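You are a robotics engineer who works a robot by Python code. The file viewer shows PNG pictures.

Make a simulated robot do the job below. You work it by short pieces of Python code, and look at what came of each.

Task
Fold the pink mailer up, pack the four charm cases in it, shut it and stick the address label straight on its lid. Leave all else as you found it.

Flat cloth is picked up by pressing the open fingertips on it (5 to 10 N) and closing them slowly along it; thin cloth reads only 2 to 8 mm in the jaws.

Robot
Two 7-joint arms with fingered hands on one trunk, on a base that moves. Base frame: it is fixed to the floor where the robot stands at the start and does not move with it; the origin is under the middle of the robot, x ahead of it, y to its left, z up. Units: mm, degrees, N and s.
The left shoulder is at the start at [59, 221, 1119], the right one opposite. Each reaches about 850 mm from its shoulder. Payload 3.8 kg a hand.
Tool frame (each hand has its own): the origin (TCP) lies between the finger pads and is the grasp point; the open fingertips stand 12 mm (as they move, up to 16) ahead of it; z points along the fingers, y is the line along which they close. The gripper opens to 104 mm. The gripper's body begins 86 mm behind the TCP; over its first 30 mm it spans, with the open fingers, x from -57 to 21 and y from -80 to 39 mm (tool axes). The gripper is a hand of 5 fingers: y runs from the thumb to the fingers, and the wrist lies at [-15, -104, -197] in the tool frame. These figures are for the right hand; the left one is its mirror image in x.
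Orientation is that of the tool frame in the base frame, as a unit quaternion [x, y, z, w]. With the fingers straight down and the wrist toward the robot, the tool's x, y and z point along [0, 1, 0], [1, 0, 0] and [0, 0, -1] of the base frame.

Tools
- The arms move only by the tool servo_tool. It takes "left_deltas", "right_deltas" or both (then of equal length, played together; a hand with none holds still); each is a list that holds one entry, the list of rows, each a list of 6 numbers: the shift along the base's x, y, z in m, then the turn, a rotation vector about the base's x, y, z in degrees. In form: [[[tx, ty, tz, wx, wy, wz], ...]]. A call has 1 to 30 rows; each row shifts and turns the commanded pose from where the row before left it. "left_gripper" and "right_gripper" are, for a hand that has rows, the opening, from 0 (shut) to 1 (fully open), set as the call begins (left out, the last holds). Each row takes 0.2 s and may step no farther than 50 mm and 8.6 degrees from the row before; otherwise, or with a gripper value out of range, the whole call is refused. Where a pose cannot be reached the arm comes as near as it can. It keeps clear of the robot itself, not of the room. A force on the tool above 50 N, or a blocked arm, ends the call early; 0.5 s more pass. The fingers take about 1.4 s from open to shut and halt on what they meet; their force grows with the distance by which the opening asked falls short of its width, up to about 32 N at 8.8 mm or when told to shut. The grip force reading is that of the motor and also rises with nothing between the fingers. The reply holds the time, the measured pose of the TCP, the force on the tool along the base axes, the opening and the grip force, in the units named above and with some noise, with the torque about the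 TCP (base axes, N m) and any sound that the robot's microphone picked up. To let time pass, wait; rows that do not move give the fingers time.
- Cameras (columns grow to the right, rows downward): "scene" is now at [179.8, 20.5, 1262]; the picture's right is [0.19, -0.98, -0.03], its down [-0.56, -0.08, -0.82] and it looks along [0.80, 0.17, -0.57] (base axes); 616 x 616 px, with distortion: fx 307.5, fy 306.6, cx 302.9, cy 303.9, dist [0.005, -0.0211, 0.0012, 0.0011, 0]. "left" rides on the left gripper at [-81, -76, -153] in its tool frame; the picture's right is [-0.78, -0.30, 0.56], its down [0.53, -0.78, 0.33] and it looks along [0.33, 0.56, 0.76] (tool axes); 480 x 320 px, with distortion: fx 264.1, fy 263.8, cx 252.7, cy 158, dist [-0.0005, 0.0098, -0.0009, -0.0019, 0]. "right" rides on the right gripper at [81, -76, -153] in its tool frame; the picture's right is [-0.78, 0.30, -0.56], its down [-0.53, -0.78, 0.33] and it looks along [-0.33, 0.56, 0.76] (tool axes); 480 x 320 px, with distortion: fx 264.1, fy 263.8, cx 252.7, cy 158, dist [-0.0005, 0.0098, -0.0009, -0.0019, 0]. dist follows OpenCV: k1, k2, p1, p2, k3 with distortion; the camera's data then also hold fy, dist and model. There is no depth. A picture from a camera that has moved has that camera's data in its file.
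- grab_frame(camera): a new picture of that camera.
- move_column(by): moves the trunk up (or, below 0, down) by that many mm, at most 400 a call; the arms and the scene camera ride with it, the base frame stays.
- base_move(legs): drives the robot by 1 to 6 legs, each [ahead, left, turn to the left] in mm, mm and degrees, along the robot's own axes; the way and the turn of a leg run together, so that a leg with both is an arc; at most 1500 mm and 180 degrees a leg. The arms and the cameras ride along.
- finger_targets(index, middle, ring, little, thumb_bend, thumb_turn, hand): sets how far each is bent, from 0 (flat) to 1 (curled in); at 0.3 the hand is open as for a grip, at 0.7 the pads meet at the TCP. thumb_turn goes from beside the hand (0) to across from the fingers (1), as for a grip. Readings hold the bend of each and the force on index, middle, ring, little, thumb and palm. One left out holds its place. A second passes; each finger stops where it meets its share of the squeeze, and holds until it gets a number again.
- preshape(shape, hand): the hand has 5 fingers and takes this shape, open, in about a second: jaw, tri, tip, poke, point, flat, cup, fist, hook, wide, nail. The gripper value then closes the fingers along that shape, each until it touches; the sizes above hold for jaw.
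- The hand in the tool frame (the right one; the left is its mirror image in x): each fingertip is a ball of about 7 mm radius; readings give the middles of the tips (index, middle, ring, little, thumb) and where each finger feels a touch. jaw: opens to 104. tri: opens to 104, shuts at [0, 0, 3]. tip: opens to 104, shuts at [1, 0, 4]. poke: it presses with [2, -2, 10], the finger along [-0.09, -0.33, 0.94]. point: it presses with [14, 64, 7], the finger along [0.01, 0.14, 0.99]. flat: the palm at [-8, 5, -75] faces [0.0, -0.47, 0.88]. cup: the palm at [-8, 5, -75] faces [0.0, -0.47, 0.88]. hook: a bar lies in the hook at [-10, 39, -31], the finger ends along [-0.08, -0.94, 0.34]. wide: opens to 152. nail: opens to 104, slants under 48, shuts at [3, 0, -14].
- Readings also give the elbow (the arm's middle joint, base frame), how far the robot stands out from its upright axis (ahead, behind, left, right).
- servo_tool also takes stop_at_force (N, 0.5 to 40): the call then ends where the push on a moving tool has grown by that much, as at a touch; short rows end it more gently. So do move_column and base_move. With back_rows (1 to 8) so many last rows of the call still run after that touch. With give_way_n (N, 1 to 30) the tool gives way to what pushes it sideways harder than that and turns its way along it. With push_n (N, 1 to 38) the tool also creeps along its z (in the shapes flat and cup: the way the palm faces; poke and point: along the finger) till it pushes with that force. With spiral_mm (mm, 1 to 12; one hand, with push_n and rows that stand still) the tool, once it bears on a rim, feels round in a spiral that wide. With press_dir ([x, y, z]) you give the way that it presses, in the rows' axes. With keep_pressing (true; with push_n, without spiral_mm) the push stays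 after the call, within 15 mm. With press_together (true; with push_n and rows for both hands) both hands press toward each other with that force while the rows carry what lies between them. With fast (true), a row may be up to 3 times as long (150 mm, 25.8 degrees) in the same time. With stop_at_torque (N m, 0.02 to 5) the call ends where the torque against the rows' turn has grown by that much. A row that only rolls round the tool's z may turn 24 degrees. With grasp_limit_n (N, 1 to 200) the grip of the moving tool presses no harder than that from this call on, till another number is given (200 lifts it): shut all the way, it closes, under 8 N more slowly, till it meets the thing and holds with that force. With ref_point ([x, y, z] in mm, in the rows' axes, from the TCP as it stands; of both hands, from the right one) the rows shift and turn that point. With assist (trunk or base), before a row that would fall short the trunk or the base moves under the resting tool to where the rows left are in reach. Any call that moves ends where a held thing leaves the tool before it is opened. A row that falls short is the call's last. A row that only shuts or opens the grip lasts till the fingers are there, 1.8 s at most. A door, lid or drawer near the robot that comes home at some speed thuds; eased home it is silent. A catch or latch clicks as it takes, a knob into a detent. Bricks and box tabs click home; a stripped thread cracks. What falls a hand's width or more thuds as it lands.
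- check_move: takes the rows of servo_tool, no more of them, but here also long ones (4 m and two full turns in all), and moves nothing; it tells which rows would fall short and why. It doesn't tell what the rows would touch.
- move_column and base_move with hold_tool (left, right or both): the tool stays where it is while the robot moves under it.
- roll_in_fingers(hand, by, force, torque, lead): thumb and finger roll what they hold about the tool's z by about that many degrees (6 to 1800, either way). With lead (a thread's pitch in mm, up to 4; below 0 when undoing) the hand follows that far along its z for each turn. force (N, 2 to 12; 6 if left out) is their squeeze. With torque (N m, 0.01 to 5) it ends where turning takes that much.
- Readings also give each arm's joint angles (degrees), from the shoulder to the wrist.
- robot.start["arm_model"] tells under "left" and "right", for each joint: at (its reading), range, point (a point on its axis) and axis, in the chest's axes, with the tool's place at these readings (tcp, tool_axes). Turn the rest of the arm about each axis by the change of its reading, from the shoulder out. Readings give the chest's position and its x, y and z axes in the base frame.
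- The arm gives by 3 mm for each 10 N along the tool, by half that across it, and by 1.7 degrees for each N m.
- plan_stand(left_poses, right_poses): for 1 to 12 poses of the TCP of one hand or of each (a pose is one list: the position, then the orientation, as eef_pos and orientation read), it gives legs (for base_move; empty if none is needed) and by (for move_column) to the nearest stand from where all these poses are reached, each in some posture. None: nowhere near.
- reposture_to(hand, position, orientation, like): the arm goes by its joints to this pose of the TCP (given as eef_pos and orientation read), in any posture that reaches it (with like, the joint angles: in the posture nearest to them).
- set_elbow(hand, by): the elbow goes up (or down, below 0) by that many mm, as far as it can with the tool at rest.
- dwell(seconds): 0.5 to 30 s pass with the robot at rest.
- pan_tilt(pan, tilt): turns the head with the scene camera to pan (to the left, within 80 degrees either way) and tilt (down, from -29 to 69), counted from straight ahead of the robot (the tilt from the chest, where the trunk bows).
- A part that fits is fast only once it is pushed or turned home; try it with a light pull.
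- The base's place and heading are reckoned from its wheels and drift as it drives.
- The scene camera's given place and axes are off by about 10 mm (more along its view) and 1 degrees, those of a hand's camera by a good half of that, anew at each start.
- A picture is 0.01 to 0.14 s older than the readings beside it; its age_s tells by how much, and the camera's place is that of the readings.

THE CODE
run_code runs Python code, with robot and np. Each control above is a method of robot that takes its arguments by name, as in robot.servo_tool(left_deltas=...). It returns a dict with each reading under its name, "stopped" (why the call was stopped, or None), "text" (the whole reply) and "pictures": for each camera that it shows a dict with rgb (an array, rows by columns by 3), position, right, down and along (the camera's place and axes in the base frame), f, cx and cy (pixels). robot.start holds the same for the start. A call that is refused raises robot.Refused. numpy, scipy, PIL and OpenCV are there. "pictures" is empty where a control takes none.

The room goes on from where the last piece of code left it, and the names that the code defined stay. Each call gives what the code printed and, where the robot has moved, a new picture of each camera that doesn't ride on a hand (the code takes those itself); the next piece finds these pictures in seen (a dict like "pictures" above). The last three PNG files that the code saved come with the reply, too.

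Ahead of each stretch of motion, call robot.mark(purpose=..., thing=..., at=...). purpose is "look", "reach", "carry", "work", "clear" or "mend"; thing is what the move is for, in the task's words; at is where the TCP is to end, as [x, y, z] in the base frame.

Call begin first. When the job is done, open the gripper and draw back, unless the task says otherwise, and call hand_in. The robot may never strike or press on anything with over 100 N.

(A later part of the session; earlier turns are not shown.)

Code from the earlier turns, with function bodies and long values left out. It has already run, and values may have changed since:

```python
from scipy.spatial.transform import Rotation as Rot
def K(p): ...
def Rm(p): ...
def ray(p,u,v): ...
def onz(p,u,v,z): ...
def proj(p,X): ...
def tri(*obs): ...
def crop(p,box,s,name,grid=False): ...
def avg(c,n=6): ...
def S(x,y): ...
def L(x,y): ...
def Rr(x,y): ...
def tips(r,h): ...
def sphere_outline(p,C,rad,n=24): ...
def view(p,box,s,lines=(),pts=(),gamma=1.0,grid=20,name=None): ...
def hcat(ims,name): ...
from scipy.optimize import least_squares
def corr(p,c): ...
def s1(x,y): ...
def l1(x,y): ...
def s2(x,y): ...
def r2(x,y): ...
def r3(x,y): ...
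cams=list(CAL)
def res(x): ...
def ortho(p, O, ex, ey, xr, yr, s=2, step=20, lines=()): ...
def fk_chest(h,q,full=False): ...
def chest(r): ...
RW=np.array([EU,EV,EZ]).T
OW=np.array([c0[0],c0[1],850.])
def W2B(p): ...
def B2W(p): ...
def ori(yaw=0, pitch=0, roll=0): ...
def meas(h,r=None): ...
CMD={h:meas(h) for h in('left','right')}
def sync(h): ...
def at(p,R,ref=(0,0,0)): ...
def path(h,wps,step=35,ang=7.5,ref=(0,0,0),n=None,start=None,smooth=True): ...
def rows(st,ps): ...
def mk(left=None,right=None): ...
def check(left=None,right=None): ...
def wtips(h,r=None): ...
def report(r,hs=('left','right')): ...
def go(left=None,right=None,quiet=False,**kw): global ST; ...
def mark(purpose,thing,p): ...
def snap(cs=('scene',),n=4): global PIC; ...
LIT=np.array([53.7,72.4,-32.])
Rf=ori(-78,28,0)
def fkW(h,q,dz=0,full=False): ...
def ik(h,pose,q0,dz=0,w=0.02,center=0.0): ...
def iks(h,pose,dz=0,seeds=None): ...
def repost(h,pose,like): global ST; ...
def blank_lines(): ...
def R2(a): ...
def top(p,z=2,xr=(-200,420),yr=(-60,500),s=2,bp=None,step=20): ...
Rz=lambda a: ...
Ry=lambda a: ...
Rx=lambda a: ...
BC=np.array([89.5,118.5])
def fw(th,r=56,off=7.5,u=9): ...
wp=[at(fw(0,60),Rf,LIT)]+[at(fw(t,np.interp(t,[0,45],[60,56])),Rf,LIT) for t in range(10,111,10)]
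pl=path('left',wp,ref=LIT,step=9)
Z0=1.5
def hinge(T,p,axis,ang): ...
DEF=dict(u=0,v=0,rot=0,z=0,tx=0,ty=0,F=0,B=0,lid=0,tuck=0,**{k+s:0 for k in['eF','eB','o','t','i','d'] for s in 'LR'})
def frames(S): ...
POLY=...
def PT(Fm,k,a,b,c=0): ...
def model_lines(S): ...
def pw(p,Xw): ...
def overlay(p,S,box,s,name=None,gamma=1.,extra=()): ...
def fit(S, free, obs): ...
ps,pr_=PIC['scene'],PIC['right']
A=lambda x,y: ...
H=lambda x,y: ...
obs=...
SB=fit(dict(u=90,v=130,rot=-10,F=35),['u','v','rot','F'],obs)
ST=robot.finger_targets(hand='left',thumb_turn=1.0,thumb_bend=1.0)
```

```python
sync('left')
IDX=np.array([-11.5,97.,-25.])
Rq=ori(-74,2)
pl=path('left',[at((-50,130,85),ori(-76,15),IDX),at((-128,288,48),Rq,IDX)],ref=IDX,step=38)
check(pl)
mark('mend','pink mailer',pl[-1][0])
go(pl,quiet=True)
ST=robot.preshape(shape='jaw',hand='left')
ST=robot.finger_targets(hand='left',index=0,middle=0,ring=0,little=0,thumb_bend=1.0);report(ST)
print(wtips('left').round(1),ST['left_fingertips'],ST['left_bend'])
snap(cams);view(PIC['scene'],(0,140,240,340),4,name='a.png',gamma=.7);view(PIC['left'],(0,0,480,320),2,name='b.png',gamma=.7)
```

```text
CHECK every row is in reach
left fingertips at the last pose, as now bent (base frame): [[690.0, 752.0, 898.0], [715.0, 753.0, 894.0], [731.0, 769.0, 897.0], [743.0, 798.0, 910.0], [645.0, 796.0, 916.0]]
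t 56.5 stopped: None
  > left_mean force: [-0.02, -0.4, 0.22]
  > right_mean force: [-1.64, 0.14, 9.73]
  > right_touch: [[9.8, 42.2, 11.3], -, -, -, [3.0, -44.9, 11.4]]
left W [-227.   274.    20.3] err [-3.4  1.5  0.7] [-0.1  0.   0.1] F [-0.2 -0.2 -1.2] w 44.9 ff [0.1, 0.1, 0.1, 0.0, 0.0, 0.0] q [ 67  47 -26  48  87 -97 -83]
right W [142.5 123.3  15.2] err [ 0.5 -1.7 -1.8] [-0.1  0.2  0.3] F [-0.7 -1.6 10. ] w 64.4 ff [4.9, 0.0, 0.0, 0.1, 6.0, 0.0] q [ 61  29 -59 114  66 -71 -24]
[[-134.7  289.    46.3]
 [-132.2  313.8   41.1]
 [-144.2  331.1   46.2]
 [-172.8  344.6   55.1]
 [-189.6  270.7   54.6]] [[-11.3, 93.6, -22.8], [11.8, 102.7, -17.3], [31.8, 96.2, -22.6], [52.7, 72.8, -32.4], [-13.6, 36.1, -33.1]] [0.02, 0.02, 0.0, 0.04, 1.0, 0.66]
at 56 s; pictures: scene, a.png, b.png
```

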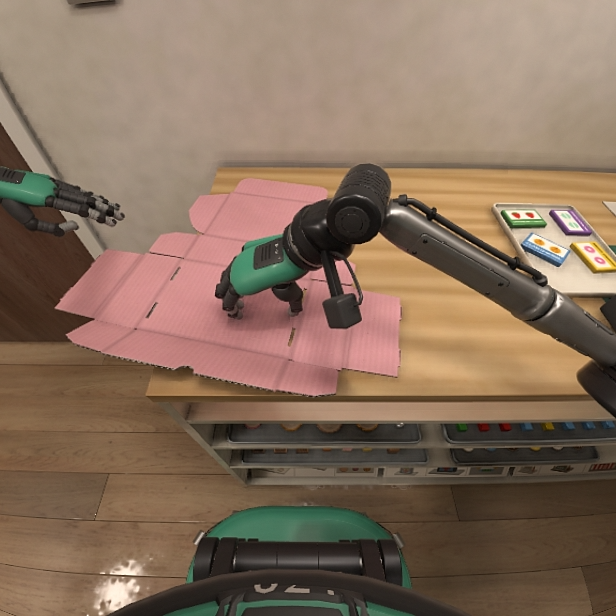

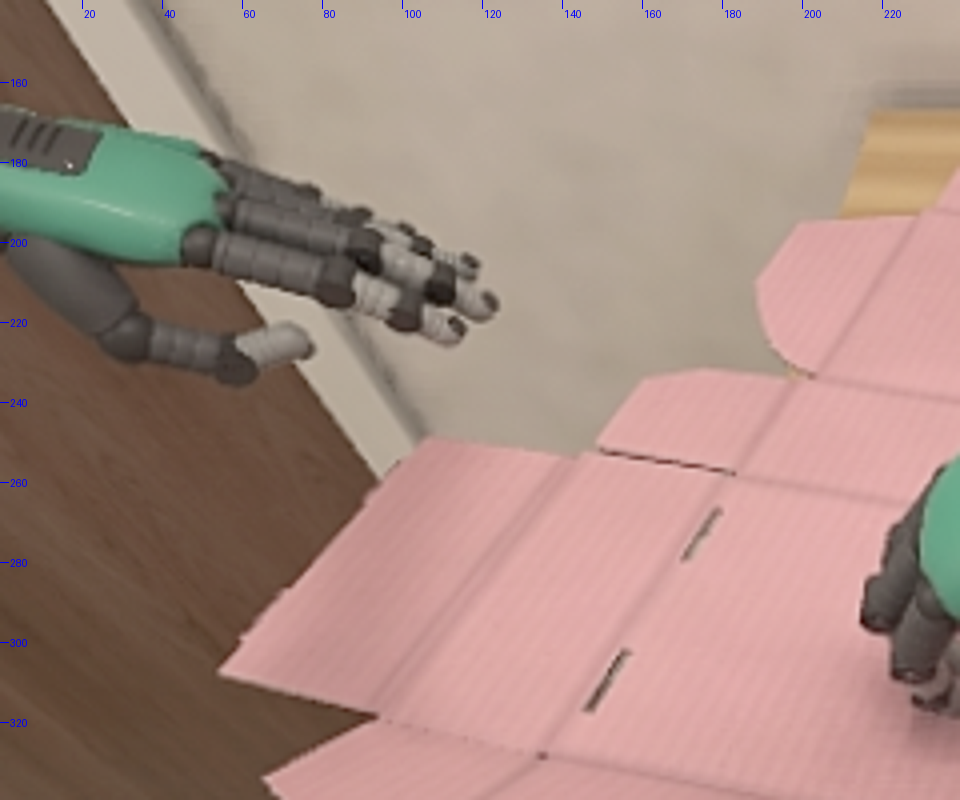

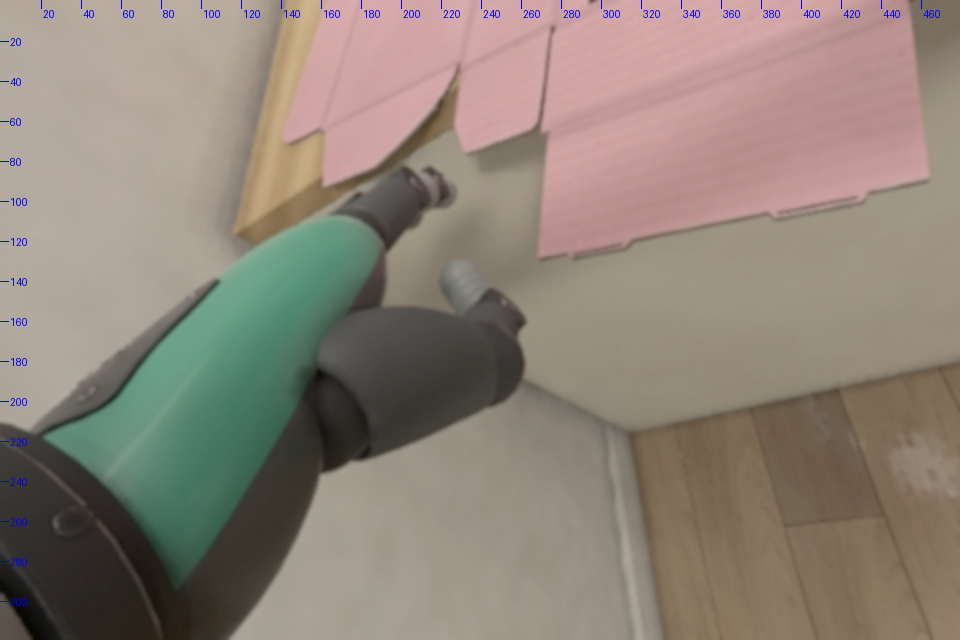

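```python
def tool(h,X):
    p,R=meas(h);return ((B2W(X)-p)@R).round()
ps,pl_=PIC['scene'],PIC['left']
for n,a,b in [('thumb tip',(72.5,224),(229.5,138)),('IP',(58.3,230),(252,157)),('MCP',(31,224),(241,182)),('base',(5,199),(178,205)),('idx tip',(111.5,222.5),(220,94)),('idx PIP',(84,211.5),(203,93)),('idx MCP',(49,200.5),(180,113))]:
    X,e=tri((ps,*a),(pl_,*b));print(n,tool('left',X),e)
A=lambda x,y:(x/4-.5,140+y/4-.5)
obs=[(ps,'floor',-109,55,*A(718,509)),(ps,'floor',-109,24,*A(683,559)),(ps,'floor',-109,-24,*A(626,650)),(ps,'floor',-109,-55,*A(587,710)),(ps,'iL',-257.5,-68,*A(219,671)),(ps,'iL',-257.5,68,*A(428,437)),
(pl_,'iL',-257.5,68,*H(539,258)),(pl_,'iL',-257.5,-68,*H(929,180)),(pl_,'eBL',-182,124,*H(466,153)),(pl_,'dL',-163,258,*H(325,187))]
S2=fit(SB,['u','v','rot','oL'],obs)
overlay(pl_,S2,(0,0,480,320),2,'b.png')
```

```text
thumb tip [-12.  38. -29.] [0.3, 0.3]
IP [-21.  16. -28.] [1.7, 1.7]
MCP [-22. -12. -50.] [0.0, 0.0]
base [-10. -27. -89.] [3.4, 3.4]
idx tip [-11.  95. -18.] [0.2, 0.2]
idx PIP [-15.  68. -49.] [0.0, 0.0]
idx MCP [-13.  30. -77.] [0.9, 0.9]
rms 0.49 {'u': 82.5, 'v': 148.0, 'rot': -12.1, 'oL': -0.7}
at 56 s; pictures: b.png
```

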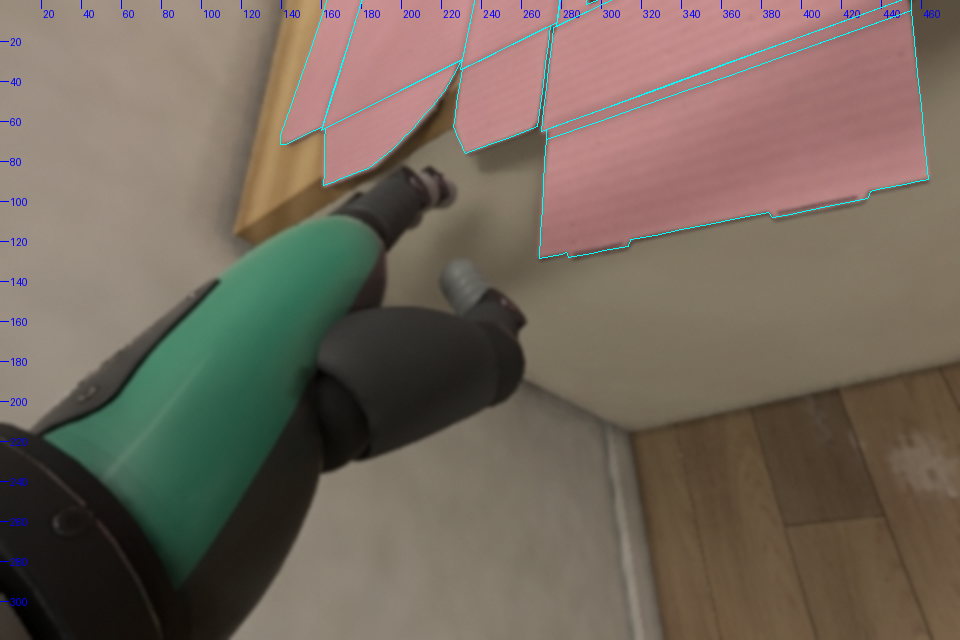

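```python
sync('left')
IDX=np.array([-11.3,95.,-24.])
def tipfor(c,yaw,back=28,gap=8.5,z=-2.5):
    a=np.radians(yaw+90);d_=np.array([np.cos(a),np.sin(a)]);n_=np.array([-d_[1],d_[0]]);return (*(np.array(c)+back*d_+gap*n_),z)
def corner(a): return np.array([172,125])+R2(a)@np.array([-327,143.5])
wp=[at(tipfor(corner(0),-64,gap=20,z=-1),ori(-64,28),IDX)]+[at(tipfor(corner(a),y),ori(y,28),IDX) for a,y in[(0,-64),(5,-66),(10,-68),(14,-70)]]
pl=path('left',wp,ref=IDX,step=[20,8,12,12,12])
check(pl)
mark('mend','pink mailer',pl[-1][0])
r=go(pl)
print(wtips('left').round(1))
snap(cams);top(PIC['scene'],xr=(-200,400),yr=(-100,500),bp=[80,125,2]).save('a.png');view(PIC['left'],(0,0,480,320),2,name='b.png',gamma=.7)
```

```text
CHECK every row is in reach
left fingertips at the last pose, as now bent (base frame): [[600.0, 765.0, 846.0], [625.0, 767.0, 845.0], [641.0, 783.0, 848.0], [647.0, 816.0, 844.0], [573.0, 815.0, 828.0]]
t 59.6 stopped: None
  > right_touch: [[9.9, 41.7, 11.4], -, -, -, [4.4, -44.4, 11.5]]
  > left joints allow a turn about the tool's z of: [70.0, -70.0]
left W [-225.8  188.8  -69.3] err [ 2.9  0.3 -1. ] [0.2 0.1 0.1] F [0.5 0.  0. ] w 55.3 ff [0.4, 0.1, 0.0, 0.0, 0.1, 0.0] q [ 30  51  -4  56 113 -91 -96]
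[[-152.1  202.8   -1.9]
 [-149.   227.6   -1.2]
 [-166.   244.8   -1.7]
 [-196.7  256.1   -1.6]
 [-208.4  187.3  -42.1]]
at 60 s; pictures: scene, a.png, b.png
```

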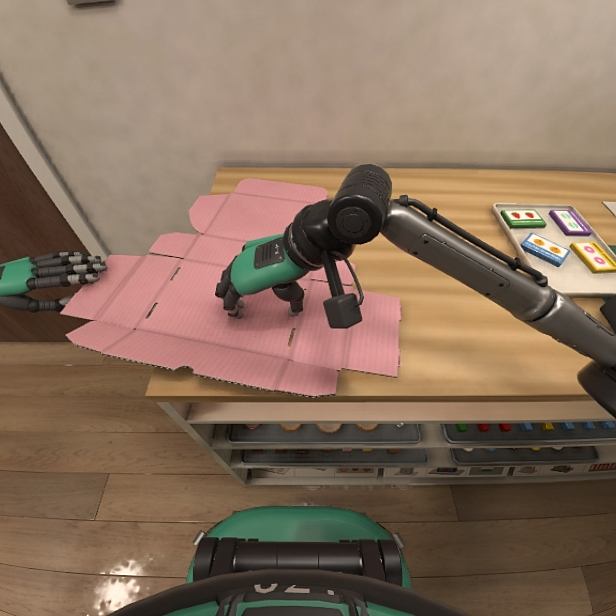

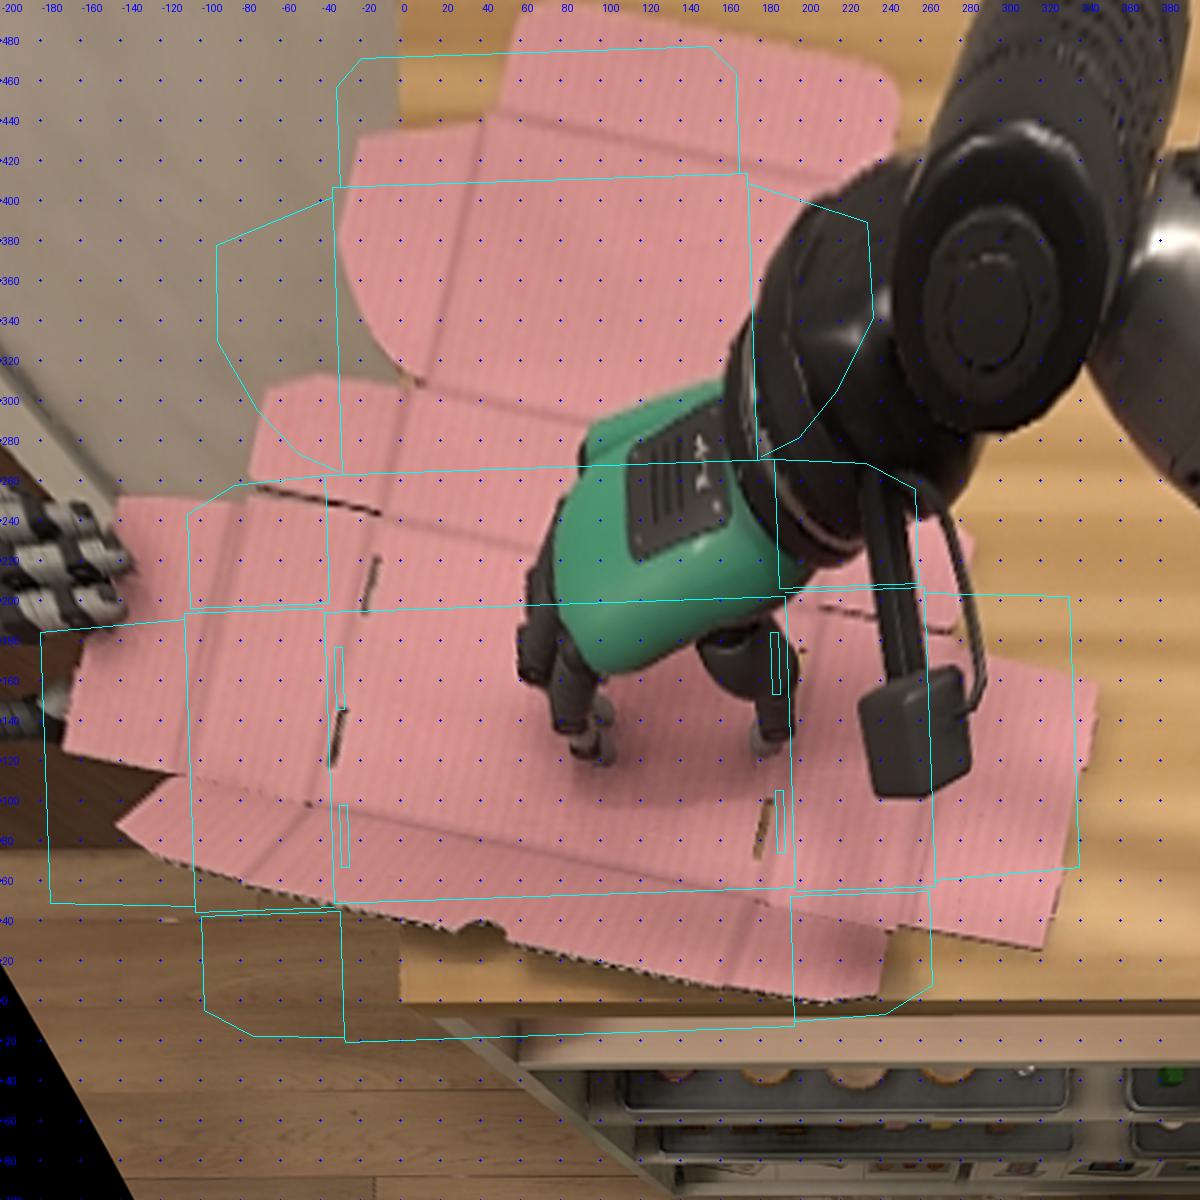

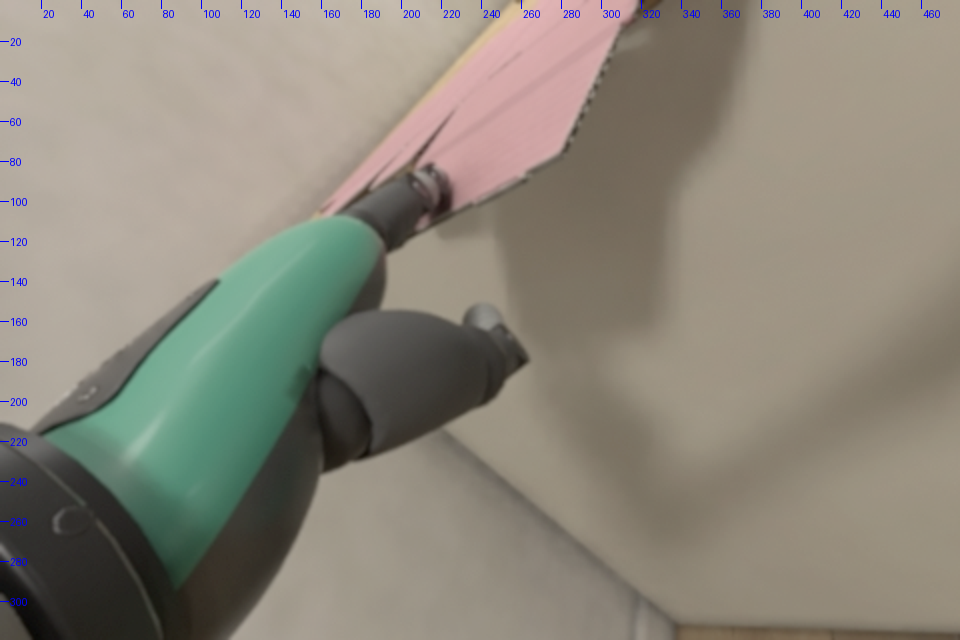

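```python
sync('left');sync('right')
Rp=ori(-58,88)
pin=at((-148,177,0.5),Rp)
p0,R0=CMD['left']
pl=path('left',[(p0+[-32,-10,8],R0),at((-212,146,-15),ori(-62,66)),at((-188,152,0.5),Rp),pin],step=[16,20,20,14])
Rh=ori(94,1,-22)
pr=path('right',[(CMD['right'][0]+[0,0,12],CMD['right'][1]),at((122,118,32),Rh)],step=[6,3],n=len(pl))
print(len(pl));check(pl,pr)
pe=at((-145,76,1),Rz(16)@Rp)
check(pl+path('left',[pe],start=pl[-1]))
mark('mend','pink mailer',pin[0])
go(pl[:2],pr[:2],quiet=True)
go(pl[2:],pr[2:],left_gripper=0.4,right_gripper=0.5)
print(wtips('left').round(1),wtips('right').round(1))
snap(cams);view(PIC['left'],(0,0,480,320),2,name='b.png',gamma=.7)
```

```text
14
CHECK every row is in reach
left fingertips at the last pose, as now bent (base frame): [[553.0, 766.0, 949.0], [574.0, 776.0, 959.0], [588.0, 794.0, 950.0], [596.0, 816.0, 929.0], [560.0, 765.0, 879.0]]
right fingertips at the last pose, as now bent (base frame): [[540.0, 518.0, 872.0], [556.0, 521.0, 878.0], [569.0, 525.0, 888.0], [578.0, 529.0, 905.0], [560.0, 442.0, 875.0]]
CHECK every row is in reach
left fingertips at the last pose, as now bent (base frame): [[451.0, 743.0, 950.0], [469.0, 759.0, 960.0], [478.0, 780.0, 951.0], [479.0, 803.0, 929.0], [459.0, 744.0, 880.0]]
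t 64.1 stopped: None
  > left joints allow a turn about the tool's z of: [40.0, -140.0]
  > right joints allow a turn about the tool's z of: [130.0, -180.0]
left W [-148.2  176.9    0.6] err [-0.2 -0.1  0.1] [ 0.1  0.1 -0.3] F [0.6 0.1 1. ] w 40.3 ff [0.0, 0.0, 0.0, 0.0, 0.0, 0.1] q [  18   24   22   57  144  -98 -103]
right W [124.2 117.1  26.5] err [ 2.2 -0.9 -5.5] [-0.  -0.4  0. ] F [ 0.1 -0.   0.1] w 75.3 ff [0.0, 0.1, 0.0, 0.1, 0.0, 0.0] q [ 61  29 -62 120  56 -69 -24]
[[-140.7  174.8   27.7]
 [-150.   188.9   28.8]
 [-160.9  199.5   30.6]
 [-179.3  206.9   32.1]
 [-146.1  178.6  -27.3]] [[ 79.6 110.   21.2]
 [ 78.3 125.7  27.4]
 [ 77.5 139.   37.2]
 [ 75.3 148.7  56.5]
 [170.3 122.4  23.3]]
at 64 s; pictures: scene, b.png
```

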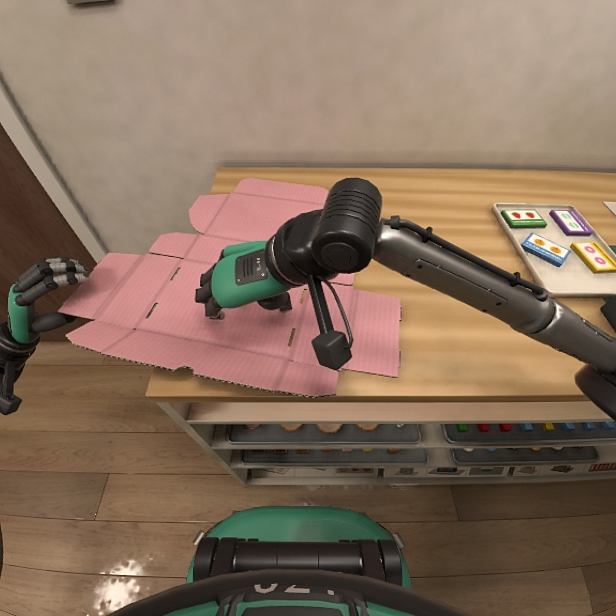

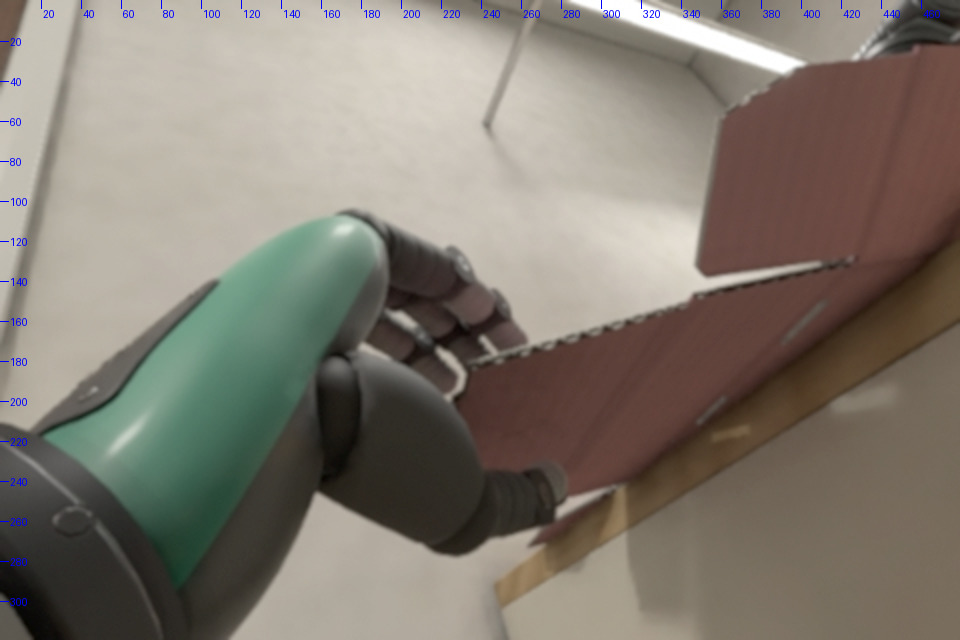

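```python
sync('right');CMD['right']=(CMD['right'][0],Rh)
mark('mend','pink mailer',pe[0])
go([CMD['left']],left_gripper=0,grasp_limit_n=20)
go(path('left',[pe],step=14))
snap(cams);top(PIC['scene'],xr=(-200,400),yr=(-100,500),bp=[85,112,4]).save('a.png');view(PIC['right'],(0,0,480,320),2,name='b.png')
```

```text
t 66.0 stopped: None
  > left_mean force: [0.14, 0.19, 0.12]
  > left_touch: [[-5.1, -0.9, 3.7], [10.5, -2.6, 4.5], [27.8, -2.4, 1.9], -, [0.2, -4.3, 1.9]]
  > right_mean force: [0.12, -0.08, -0.09]
  > left joints allow a turn about the tool's z of: [40.0, -140.0]
left W [-148.2  177.2    1.1] err [-0.2  0.2  0.6] [ 0.1  0.1 -0.1] F [ 0.2  0.7 -0.1] w 0.0 ff [8.1, 3.4, 2.7, 0.0, 14.2, 0.0] q [  18   24   22   57  144  -98 -102]
t 68.2 stopped: None
  > left_touch: [[-8.3, -2.9, 4.6], [10.8, -2.8, 4.5], [27.7, -4.6, 1.2], -, [-1.6, -6.7, 2.0]]
  > left joints allow a turn about the tool's z of: [90.0, -120.0]
left W [-145.    74.8    2.4] err [-0.  -1.2  1.4] [-0.1  0.1 -0.5] F [ 0.6 -0.2 -0.2] w 0.0 ff [12.4, 3.6, 4.5, 0.0, 20.7, 0.0] q [  -9   10   37   90  145  -87 -105]
at 68 s; pictures: scene, a.png, b.png
```

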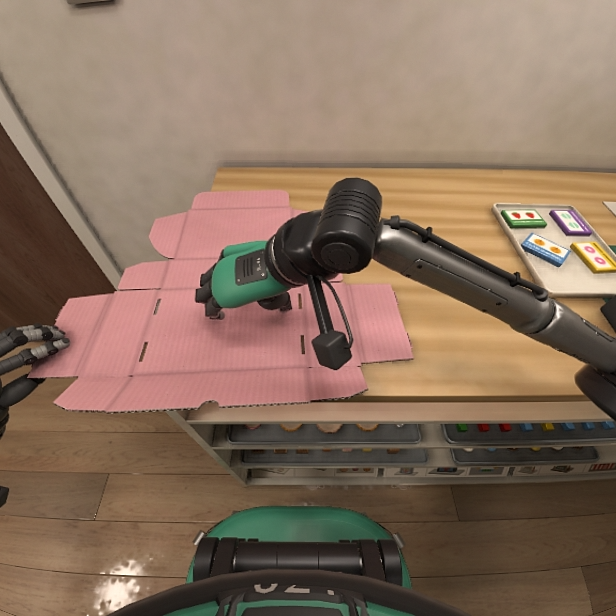

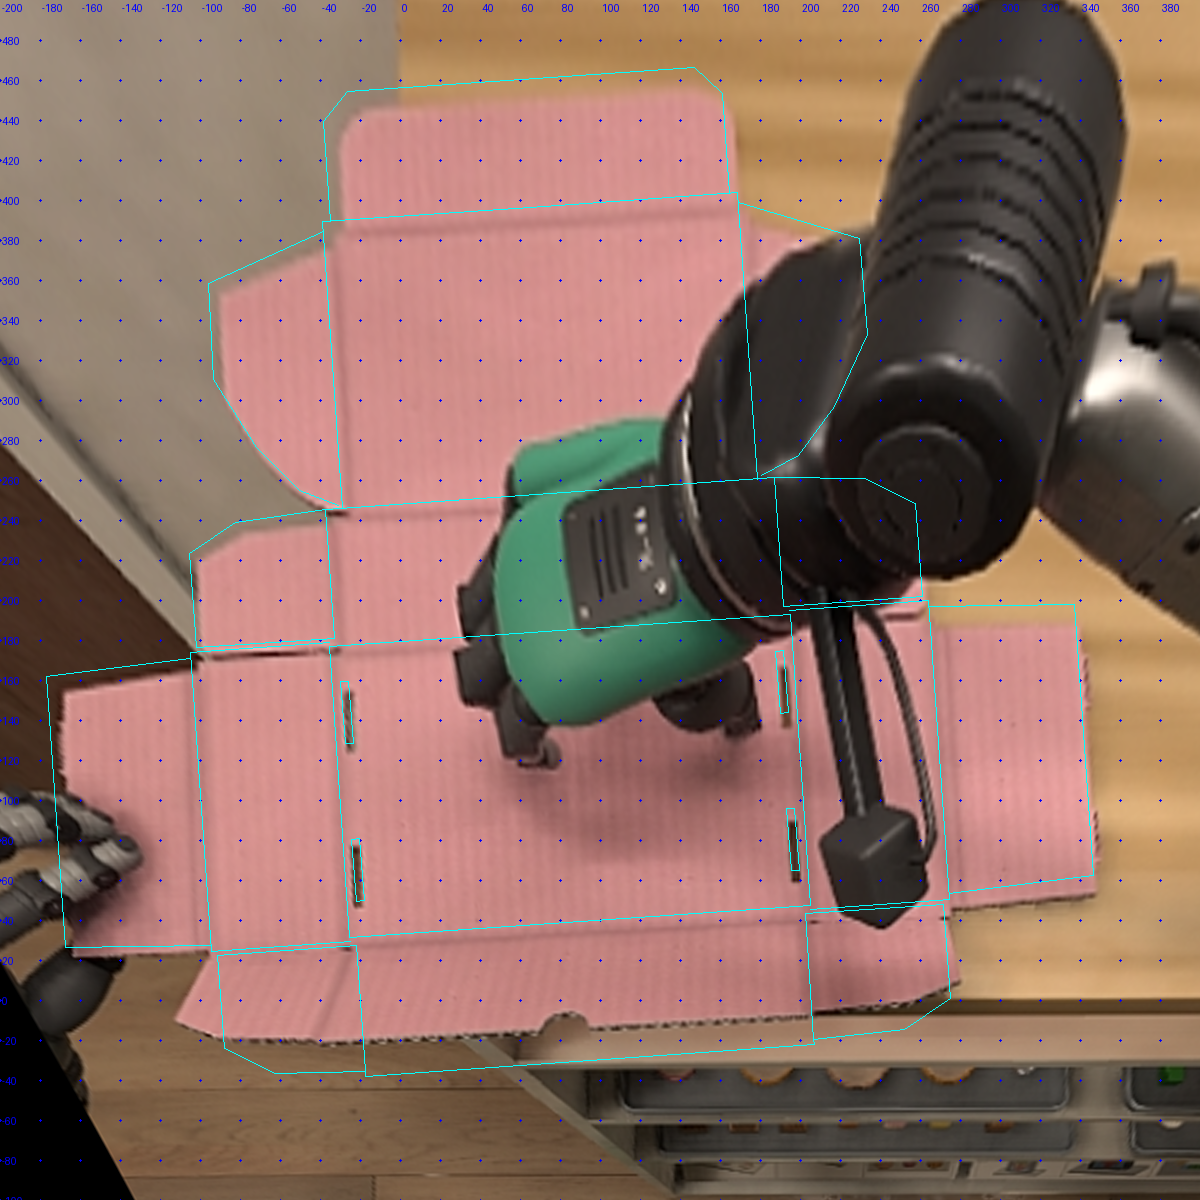

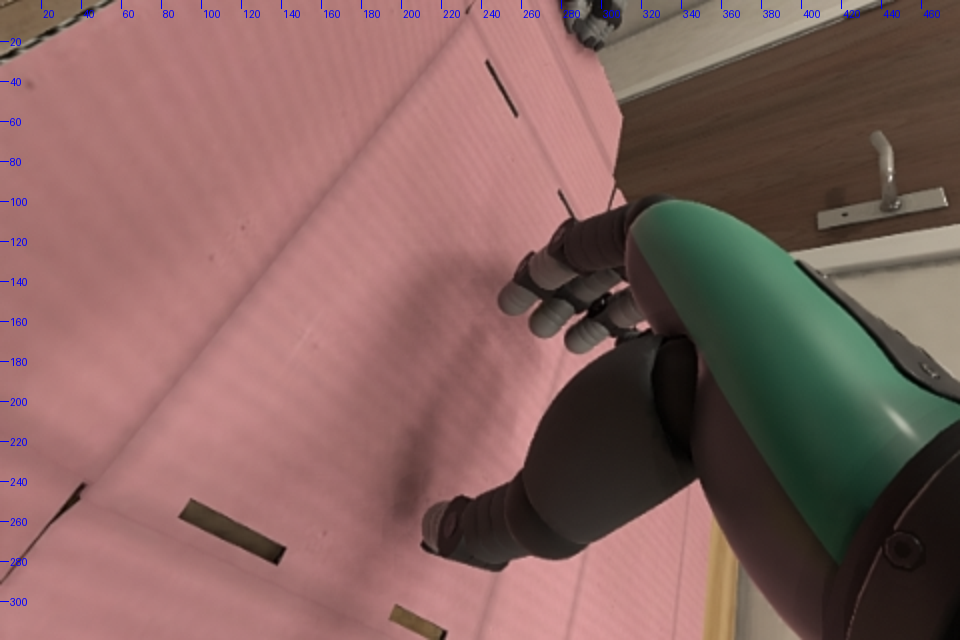

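```python
Rh=ori(93,2,-22)
mark('reach','pink mailer',(122,115,15))
h0=at((122,115,17),Rh)
r=go(right=path('right',[h0],n=2)+[h0]*4,push_n=26,press_dir=[0,0,-1],keep_pressing=True)
print(wtips('right').round(1))
snap(cams)
ps,pr_=PIC['scene'],PIC['right']
overlay(ps,dict(u=86,v=107,rot=3.2,F=30),(20,180,420,430),3,'a.png');overlay(pr_,dict(u=86,v=107,rot=3.2,F=30),(0,0,480,320),2,'b.png')
```

```text
t 69.9 stopped: None
  > left_mean force: [1.97, 1.64, -0.61]
  > left_touch: [[-5.3, -2.1, 4.0], [11.0, -3.1, 3.8], [26.0, -3.7, -0.5], -, [0.5, -5.9, 3.3]]
  > right_mean force: [-1.12, -3.32, 25.33]
  > right_touch: [[9.6, 47.1, 10.7], -, -, -, [1.3, -53.1, 10.0]]
  > right joints allow a turn about the tool's z of: [130.0, -190.0]
right W [121.2 114.6  14.9] err [-0.8 -0.4 -2.1] [ 0.7  0.2 -0.2] F [ 4.4  0.6 27.3] w 75.8 ff [14.3, 0.1, 0.0, 0.0, 13.3, 0.1] q [ 59  30 -63 120  53 -66 -24]
[[ 78.  109.3  10.2]
 [ 75.5 123.9  17.1]
 [ 75.2 137.   27.1]
 [ 73.6 146.5  46.6]
 [167.6 120.6  11.7]]
at 70 s; pictures: scene, a.png, b.png
```

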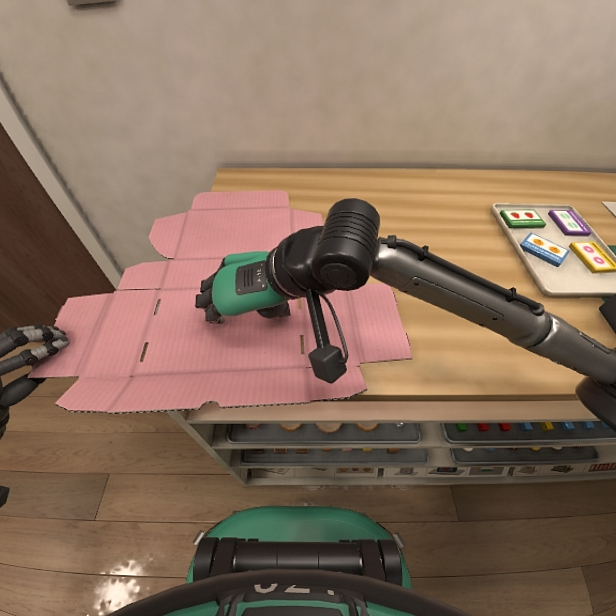

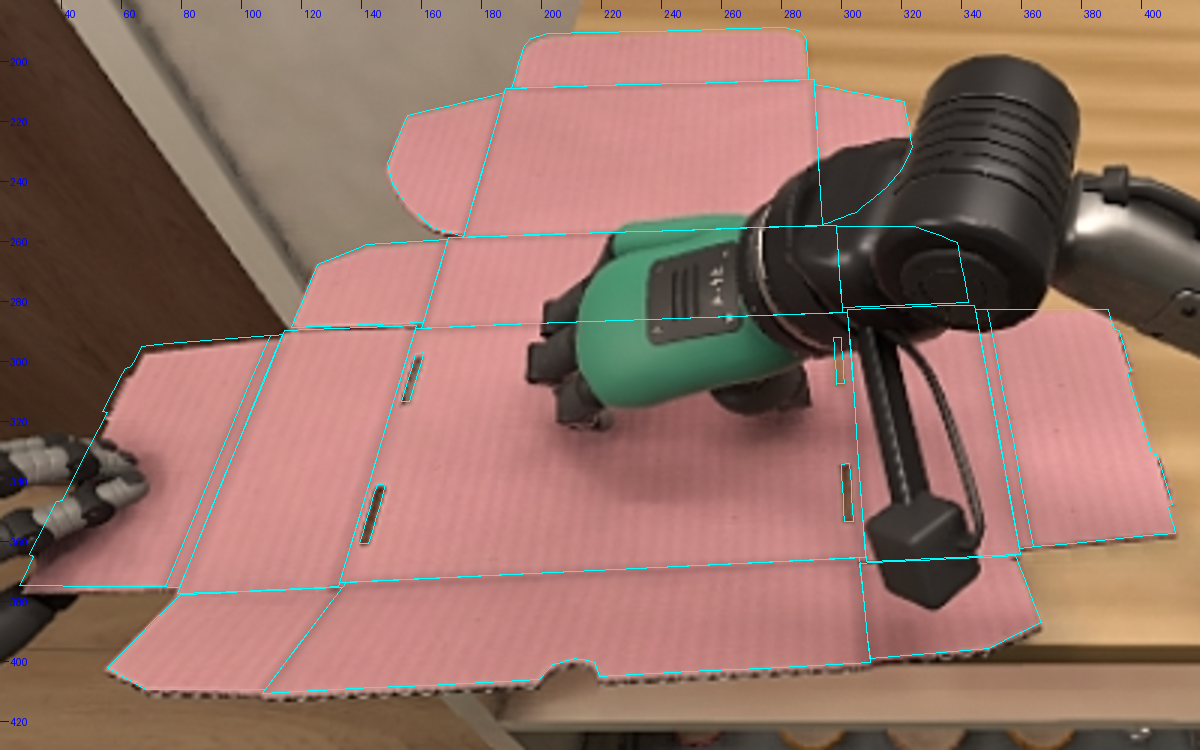

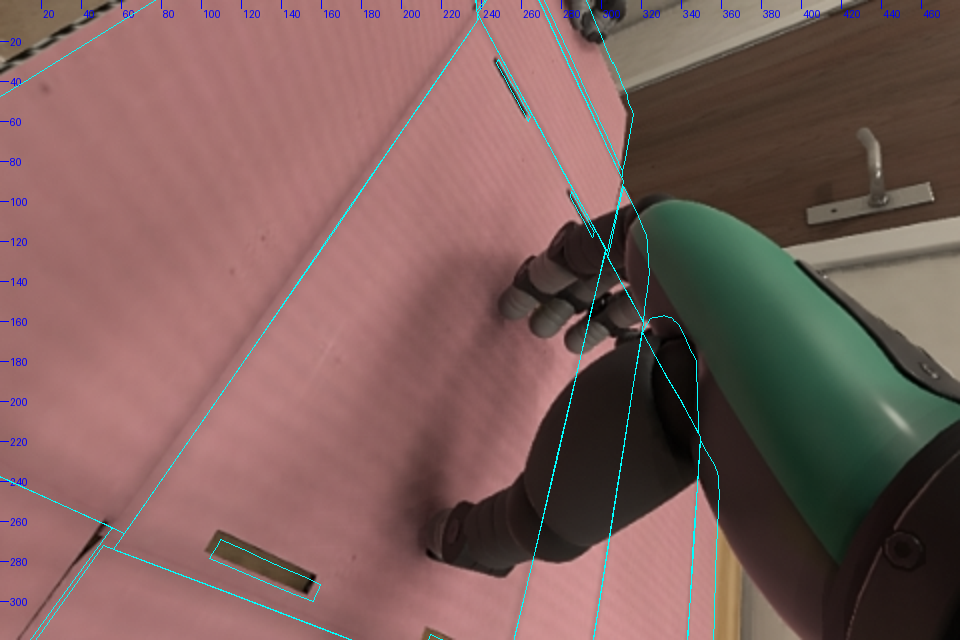

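```python
from matplotlib.path import Path as MPath
```

```text
Traceback (most recent call last):
  File "code41", line 2, in <module>
    from matplotlib.path import Path as MPath
ModuleNotFoundError: No module named 'matplotlib'
at 70 s; pictures: none, as the robot has not moved
```

```python
MCP=np.array([[-12,28,-72],[7,32,-72],[26,28,-75],[44,18,-80.]]);FL=[85,91,88,73]
TSTR=np.array([[-11.3,96,-24.5],[11,104.5,-19],[32,97.5,-23.5],[53.5,74,-34],[-6,33,-27.]])
def jawtips(w):
    y=w/2+7;return np.array([[-6,y,4],[11,y,3.5],[27,y+.5,0],[43,y,np.interp(w,[0,64,104],[-12,-12,-19])],[0,-y-1,3.]])
def cap(a,b,r0,r1,name,n=None):
    a,b=np.array(a,float),np.array(b,float);n=n or max(2,int(np.linalg.norm(b-a)/6)+1)
    return [(a+(b-a)*t,r0+(r1-r0)*t,name) for t in np.linspace(0,1,n)]
def hand_spheres(T,h='left'):
    T=np.array(T,float);S=[]
    for i,nm in enumerate(['index','middle','ring','little']):
        d_=T[i]-MCP[i];c=np.linalg.norm(d_);b=.85*np.sqrt(max(FL[i]**2-c*c,0))/2;n_=np.array([0,d_[2],-d_[1]]);n_/=np.linalg.norm(n_)
        P=MCP[i]+d_*.52+b*n_;D=MCP[i]+d_*.8+.7*b*n_
        S+=cap(MCP[i],P,9,8.5,nm)+cap(P,D,8.5,7.5,nm)+cap(D,T[i],7.5,7,nm+'tip')
    for x0,x1 in[(-10,-2),(6,9),(25,21),(43,32)]: S+=cap((x0,20-(x0>40)*8,-80-(x0>40)*3),(x1,-48,-122),14,18,'palm')
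    S+=cap((15,-62,-141),(15,-104,-197),36,44,'wrist')+cap((-15,-72,-155),(-70,-80,-160),8,8,'bracket')+[(np.array([-85,-83,-163.]),27,'camera')]
    tb=np.array([-5,-42,-97.])
    if T[4][1]>15: pts=[tb,(-16,-14,-50),(-14,13,-24),T[4]]
    else:
        d_=T[4]-tb;n_=np.array([0,-d_[2],d_[1]]);n_/=np.linalg.norm(n_);b=np.interp(T[4][1],[-85,-60,-8],[-8,4,9]);pts=[tb,tb+d_*.45+b*n_,tb+d_*.8+b*n_,T[4]]
    S+=cap(pts[0],pts[1],15,12,'thumb')+cap(pts[1],pts[2],10,9,'thumb')+cap(pts[2],pts[3],8,7.5,'thumbtip')
    P=np.array([s[0] for s in S]);
    if h=='right':P=P*[-1,1,1]
    return P,np.array([s[1] for s in S]),np.array([s[2] for s in S])
def polydist(Q,poly):
    poly=np.array(poly,float);a=poly;b=np.roll(poly,-1,0);d_=b-a
    t=np.clip(((Q[:,None,:2]-a)*d_).sum(2)/(d_*d_).sum(1),0,1);e=np.linalg.norm(Q[:,None,:2]-a-t[...,None]*d_,axis=2).min(1)
    x,y=Q[:,0:1],Q[:,1:2];cr=((a[:,1]>y)!=(b[:,1]>y))&(x<a[:,0]+(y-a[:,1])*d_[:,0]/np.where(d_[:,1]==0,1e-9,d_[:,1]))
    e[cr.sum(1)%2==1]=0;return np.hypot(e,Q[:,2])
OBST={'table':((0,0,-300),(1400,550,.5)),'wall':((-900,552,-900),(1500,700,900)),'disp':((662,30,0),(782,160,76))}
def clear(pose,HS,S,thr=4,skip=(),other=None):
    P,r,nm=HS;X=pose[0]+P@pose[1].T;out={}
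    if S is not None:
        for k,T in frames(S).items():
            if k in skip:continue
            Q=(X-T[:3,3])@T[:3,:3];d_=polydist(Q,POLY[k])-r-.9;i=d_.argmin()
            if d_[i]<thr:out[k]=(str(nm[i]),round(float(d_[i]),1))
    for k,(lo,hi) in OBST.items():
        d_=np.linalg.norm(np.maximum(0,np.maximum(np.array(lo)-X,X-np.array(hi))),axis=1)-r;i=d_.argmin()
        if d_[i]<thr and k not in skip:out[k]=(str(nm[i]),round(float(d_[i]),1))
    if other:
        (p2,R2_),(P2_,r2_,n2)=other;D=np.linalg.norm(X[:,None]-(p2+P2_@R2_.T),axis=2)-r[:,None]-r2_;i,j=np.unravel_index(D.argmin(),D.shape)
        if D[i,j]<15:out['other']=(str(nm[i]),str(n2[j]),round(float(D[i,j]),1))
    return out
def handnow(h):
    T=np.array(ST[h+'_fingertips'],float)
    return hand_spheres(T*([-1,1,1] if h=='right' else 1),h)
def bw(S,a,b,z): return np.r_[np.array([S['u'],S['v']])+R2(S['rot'])@[a,b],z]
SB=dict(u=86,v=107,rot=3.2,F=30)
HSL=hand_spheres(TSTR);HOLD=(meas('right'),handnow('right'))
for th in(110,115,120):print(th,clear(*HOLD,{**SB,'F':th,'B':th},thr=8,skip=('floor','table')))
# overlay test of the model
ps=PIC['scene'];P,r_,nm=HOLD[1];X=HOLD[0][0]+P@HOLD[0][1].T
view(ps,(170,180,420,400),4,[sphere_outline(ps,W2B(x),q) for x,q in list(zip(X,r_))[::3]]+[sphere_outline(ps,W2B(X[nm=='camera'][0]),27)],name='a.png')
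```

```text
110 {'B': ('littletip', 7.6), 'lid': ('palm', 4.7)}
115 {'F': ('index', 6.1), 'B': ('little', 1.7), 'lid': ('palm', -5.9), 'tuck': ('wrist', 1.5), 'dR': ('wrist', -5.9)}
120 {'F': ('index', 4.4), 'B': ('little', -4.1), 'lid': ('wrist', -18.8), 'tuck': ('wrist', -12.1), 'dR': ('wrist', -23.1)}
at 70 s; pictures: a.png
```

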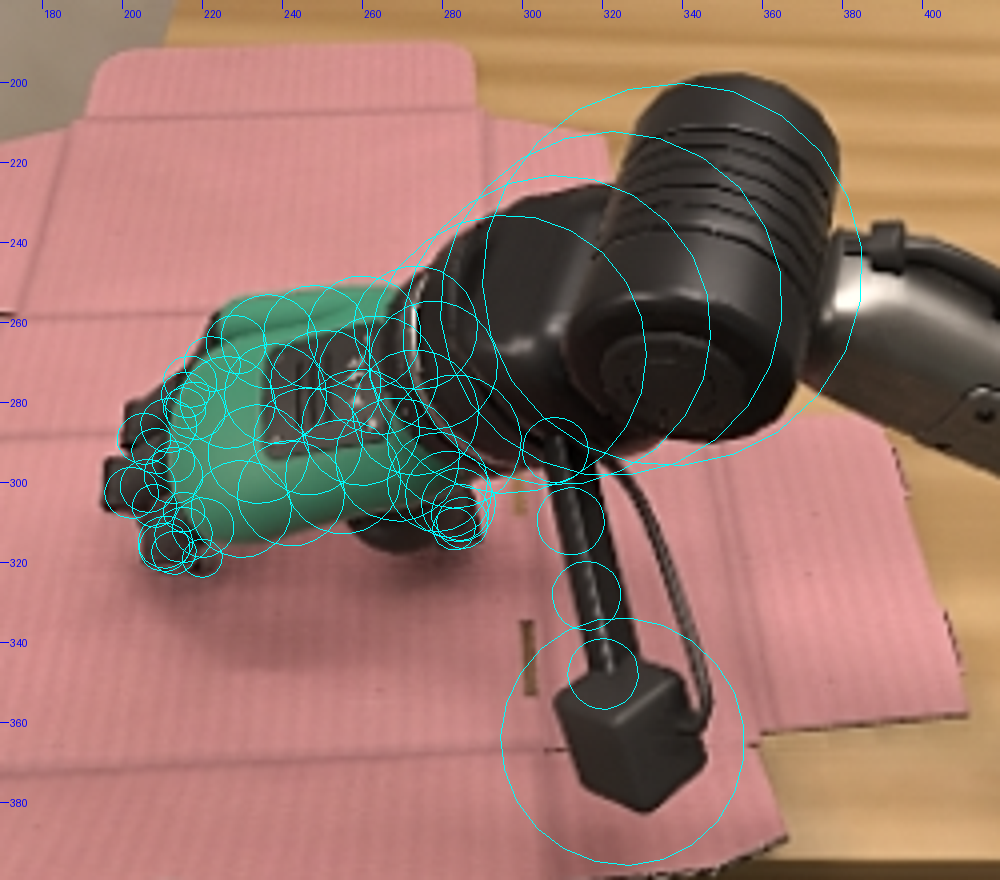

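```python
_hs=hand_spheres
def hand_spheres(T,h='left'):
    P,r,n=_hs(T,h);r=r.copy();r[n=='camera']=22;return P,r,n
HOLD=(meas('right'),handnow('right'))
THM=np.array([0,-59.5,2.]);HJ=hand_spheres(jawtips(104))
def fwb(th,r=52,off=8.3,u=-60):
    t=np.radians(th);return bw(SB,u,-73-r*np.cos(t)-off*np.sin(t),1.5+r*np.sin(t)-off*np.cos(t))
sync('left');p0,R0=CMD['left']
Rt=ori(-45,76)
app=[(p0,R0)]*3+path('left',[(p0+[-8,-45,0],R0),at((-40,-48,-35),ori(-44,80),THM),at(fwb(20,r=60),Rt,THM)],step=[20,32,22])
for i,po in enumerate(app):print(i,clear(po,HJ,SB,other=HOLD))
ths=list(range(28,113,7))
wp=[at(fwb(t),Rt,THM) for t in ths]
for t,po in zip(ths,wp):print(t,clear(po,HJ,{**SB,'F':t},other=HOLD))
fold=path('left',wp,ref=THM,step=8,start=app[-1])
print(len(app),len(fold));check(app+fold)
```

```text
0 {}
1 {}
2 {}
3 {}
4 {}
5 {}
6 {}
7 {}
8 {}
9 {}
10 {}
11 {}
12 {}
13 {}
28 {'F': ('thumbtip', 0.3)}
35 {'F': ('thumbtip', 0.2)}
42 {'F': ('thumbtip', 0.1)}
49 {'F': ('thumbtip', -0.1)}
56 {'F': ('thumbtip', -0.2)}
63 {'F': ('thumbtip', -0.3)}
70 {'F': ('thumbtip', -0.4)}
77 {'F': ('thumbtip', -0.5)}
84 {'F': ('thumbtip', -0.6)}
91 {'F': ('thumbtip', -0.7)}
98 {'F': ('thumbtip', -0.8)}
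105 {'F': ('thumbtip', -0.8)}
112 {'F': ('thumbtip', -0.9)}
14 11
CHECK every row is in reach
left fingertips at the last pose, as now bent (base frame): [[478.0, 550.0, 961.0], [488.0, 562.0, 961.0], [494.0, 578.0, 961.0], [494.0, 596.0, 964.0], [478.0, 556.0, 949.0]]
at 70 s; pictures: scene
```

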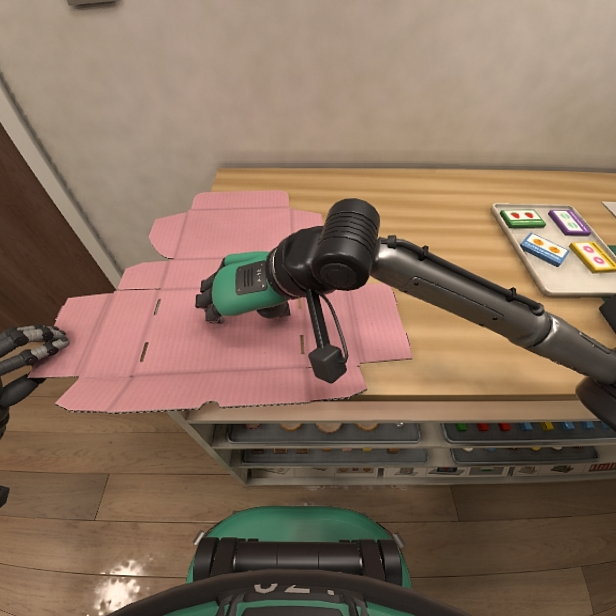

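```python
mark('reach','front wall of the pink mailer',app[-1][0])
go(app,left_gripper=1.0,grasp_limit_n=200)
print(wtips('left').round(1),fwb(20,r=60))
mark('work','front wall of the pink mailer',fold[-1][0])
go(fold[:6])
print(wtips('left').round(1))
snap(cams)
overlay(PIC['scene'],{**SB,'F':70},(20,180,420,430),3,'a.png');overlay(PIC['left'],{**SB,'F':70},(0,0,480,320),2,'b.png',gamma=.7)
```

```text
t 75.8 stopped: None
  > right_touch: [[9.8, 49.1, 10.7], -, -, -, [3.4, -52.1, 10.6]]
  > left joints allow a turn about the tool's z of: [90.0, -30.0]
left W [ 41.  -18.7  73.9] err [-1.3  0.9  1.5] [ 0.1 -0.2  0.4] F [-1.3  0.2  0.5] w 97.2 ff [0.0, 0.0, 0.0, 0.0, 0.0, 0.0] q [ -48    2   20  138  139  -63 -112]
[[ 57.2 -10.9 129.7]
 [ 45.3   2.  130.1]
 [ 31.5  10.3 131.6]
 [  6.9   8.2 133.3]
 [ 30.9 -28.4  15.6]] [ 33.47429165 -28.36345207  14.22175985]
t 77.5 stopped: None
  > left_touch: [-, -, -, -, [2.1, -60.9, 1.9]]
  > right_touch: [[9.3, 49.2, 11.2], -, -, -, [2.7, -51.5, 10.8]]
  > left joints allow a turn about the tool's z of: [100.0, -10.0]
left W [ 39.9  14.3 103.1] err [-0.6  1.3 -2. ] [-0.3 -0.2  0.3] F [-0.7 -3.4 -4.5] w 99.7 ff [0.1, 0.0, 0.0, 0.0, 4.9, 0.0] q [ -42    6   20  141  136  -55 -105]
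[[ 56.2  22.6 158.8]
 [ 44.3  35.5 159.1]
 [ 30.4  43.8 160.6]
 [  5.9  41.7 162.3]
 [ 29.9   1.7  41.5]]
at 78 s; pictures: scene, a.png, b.png
```

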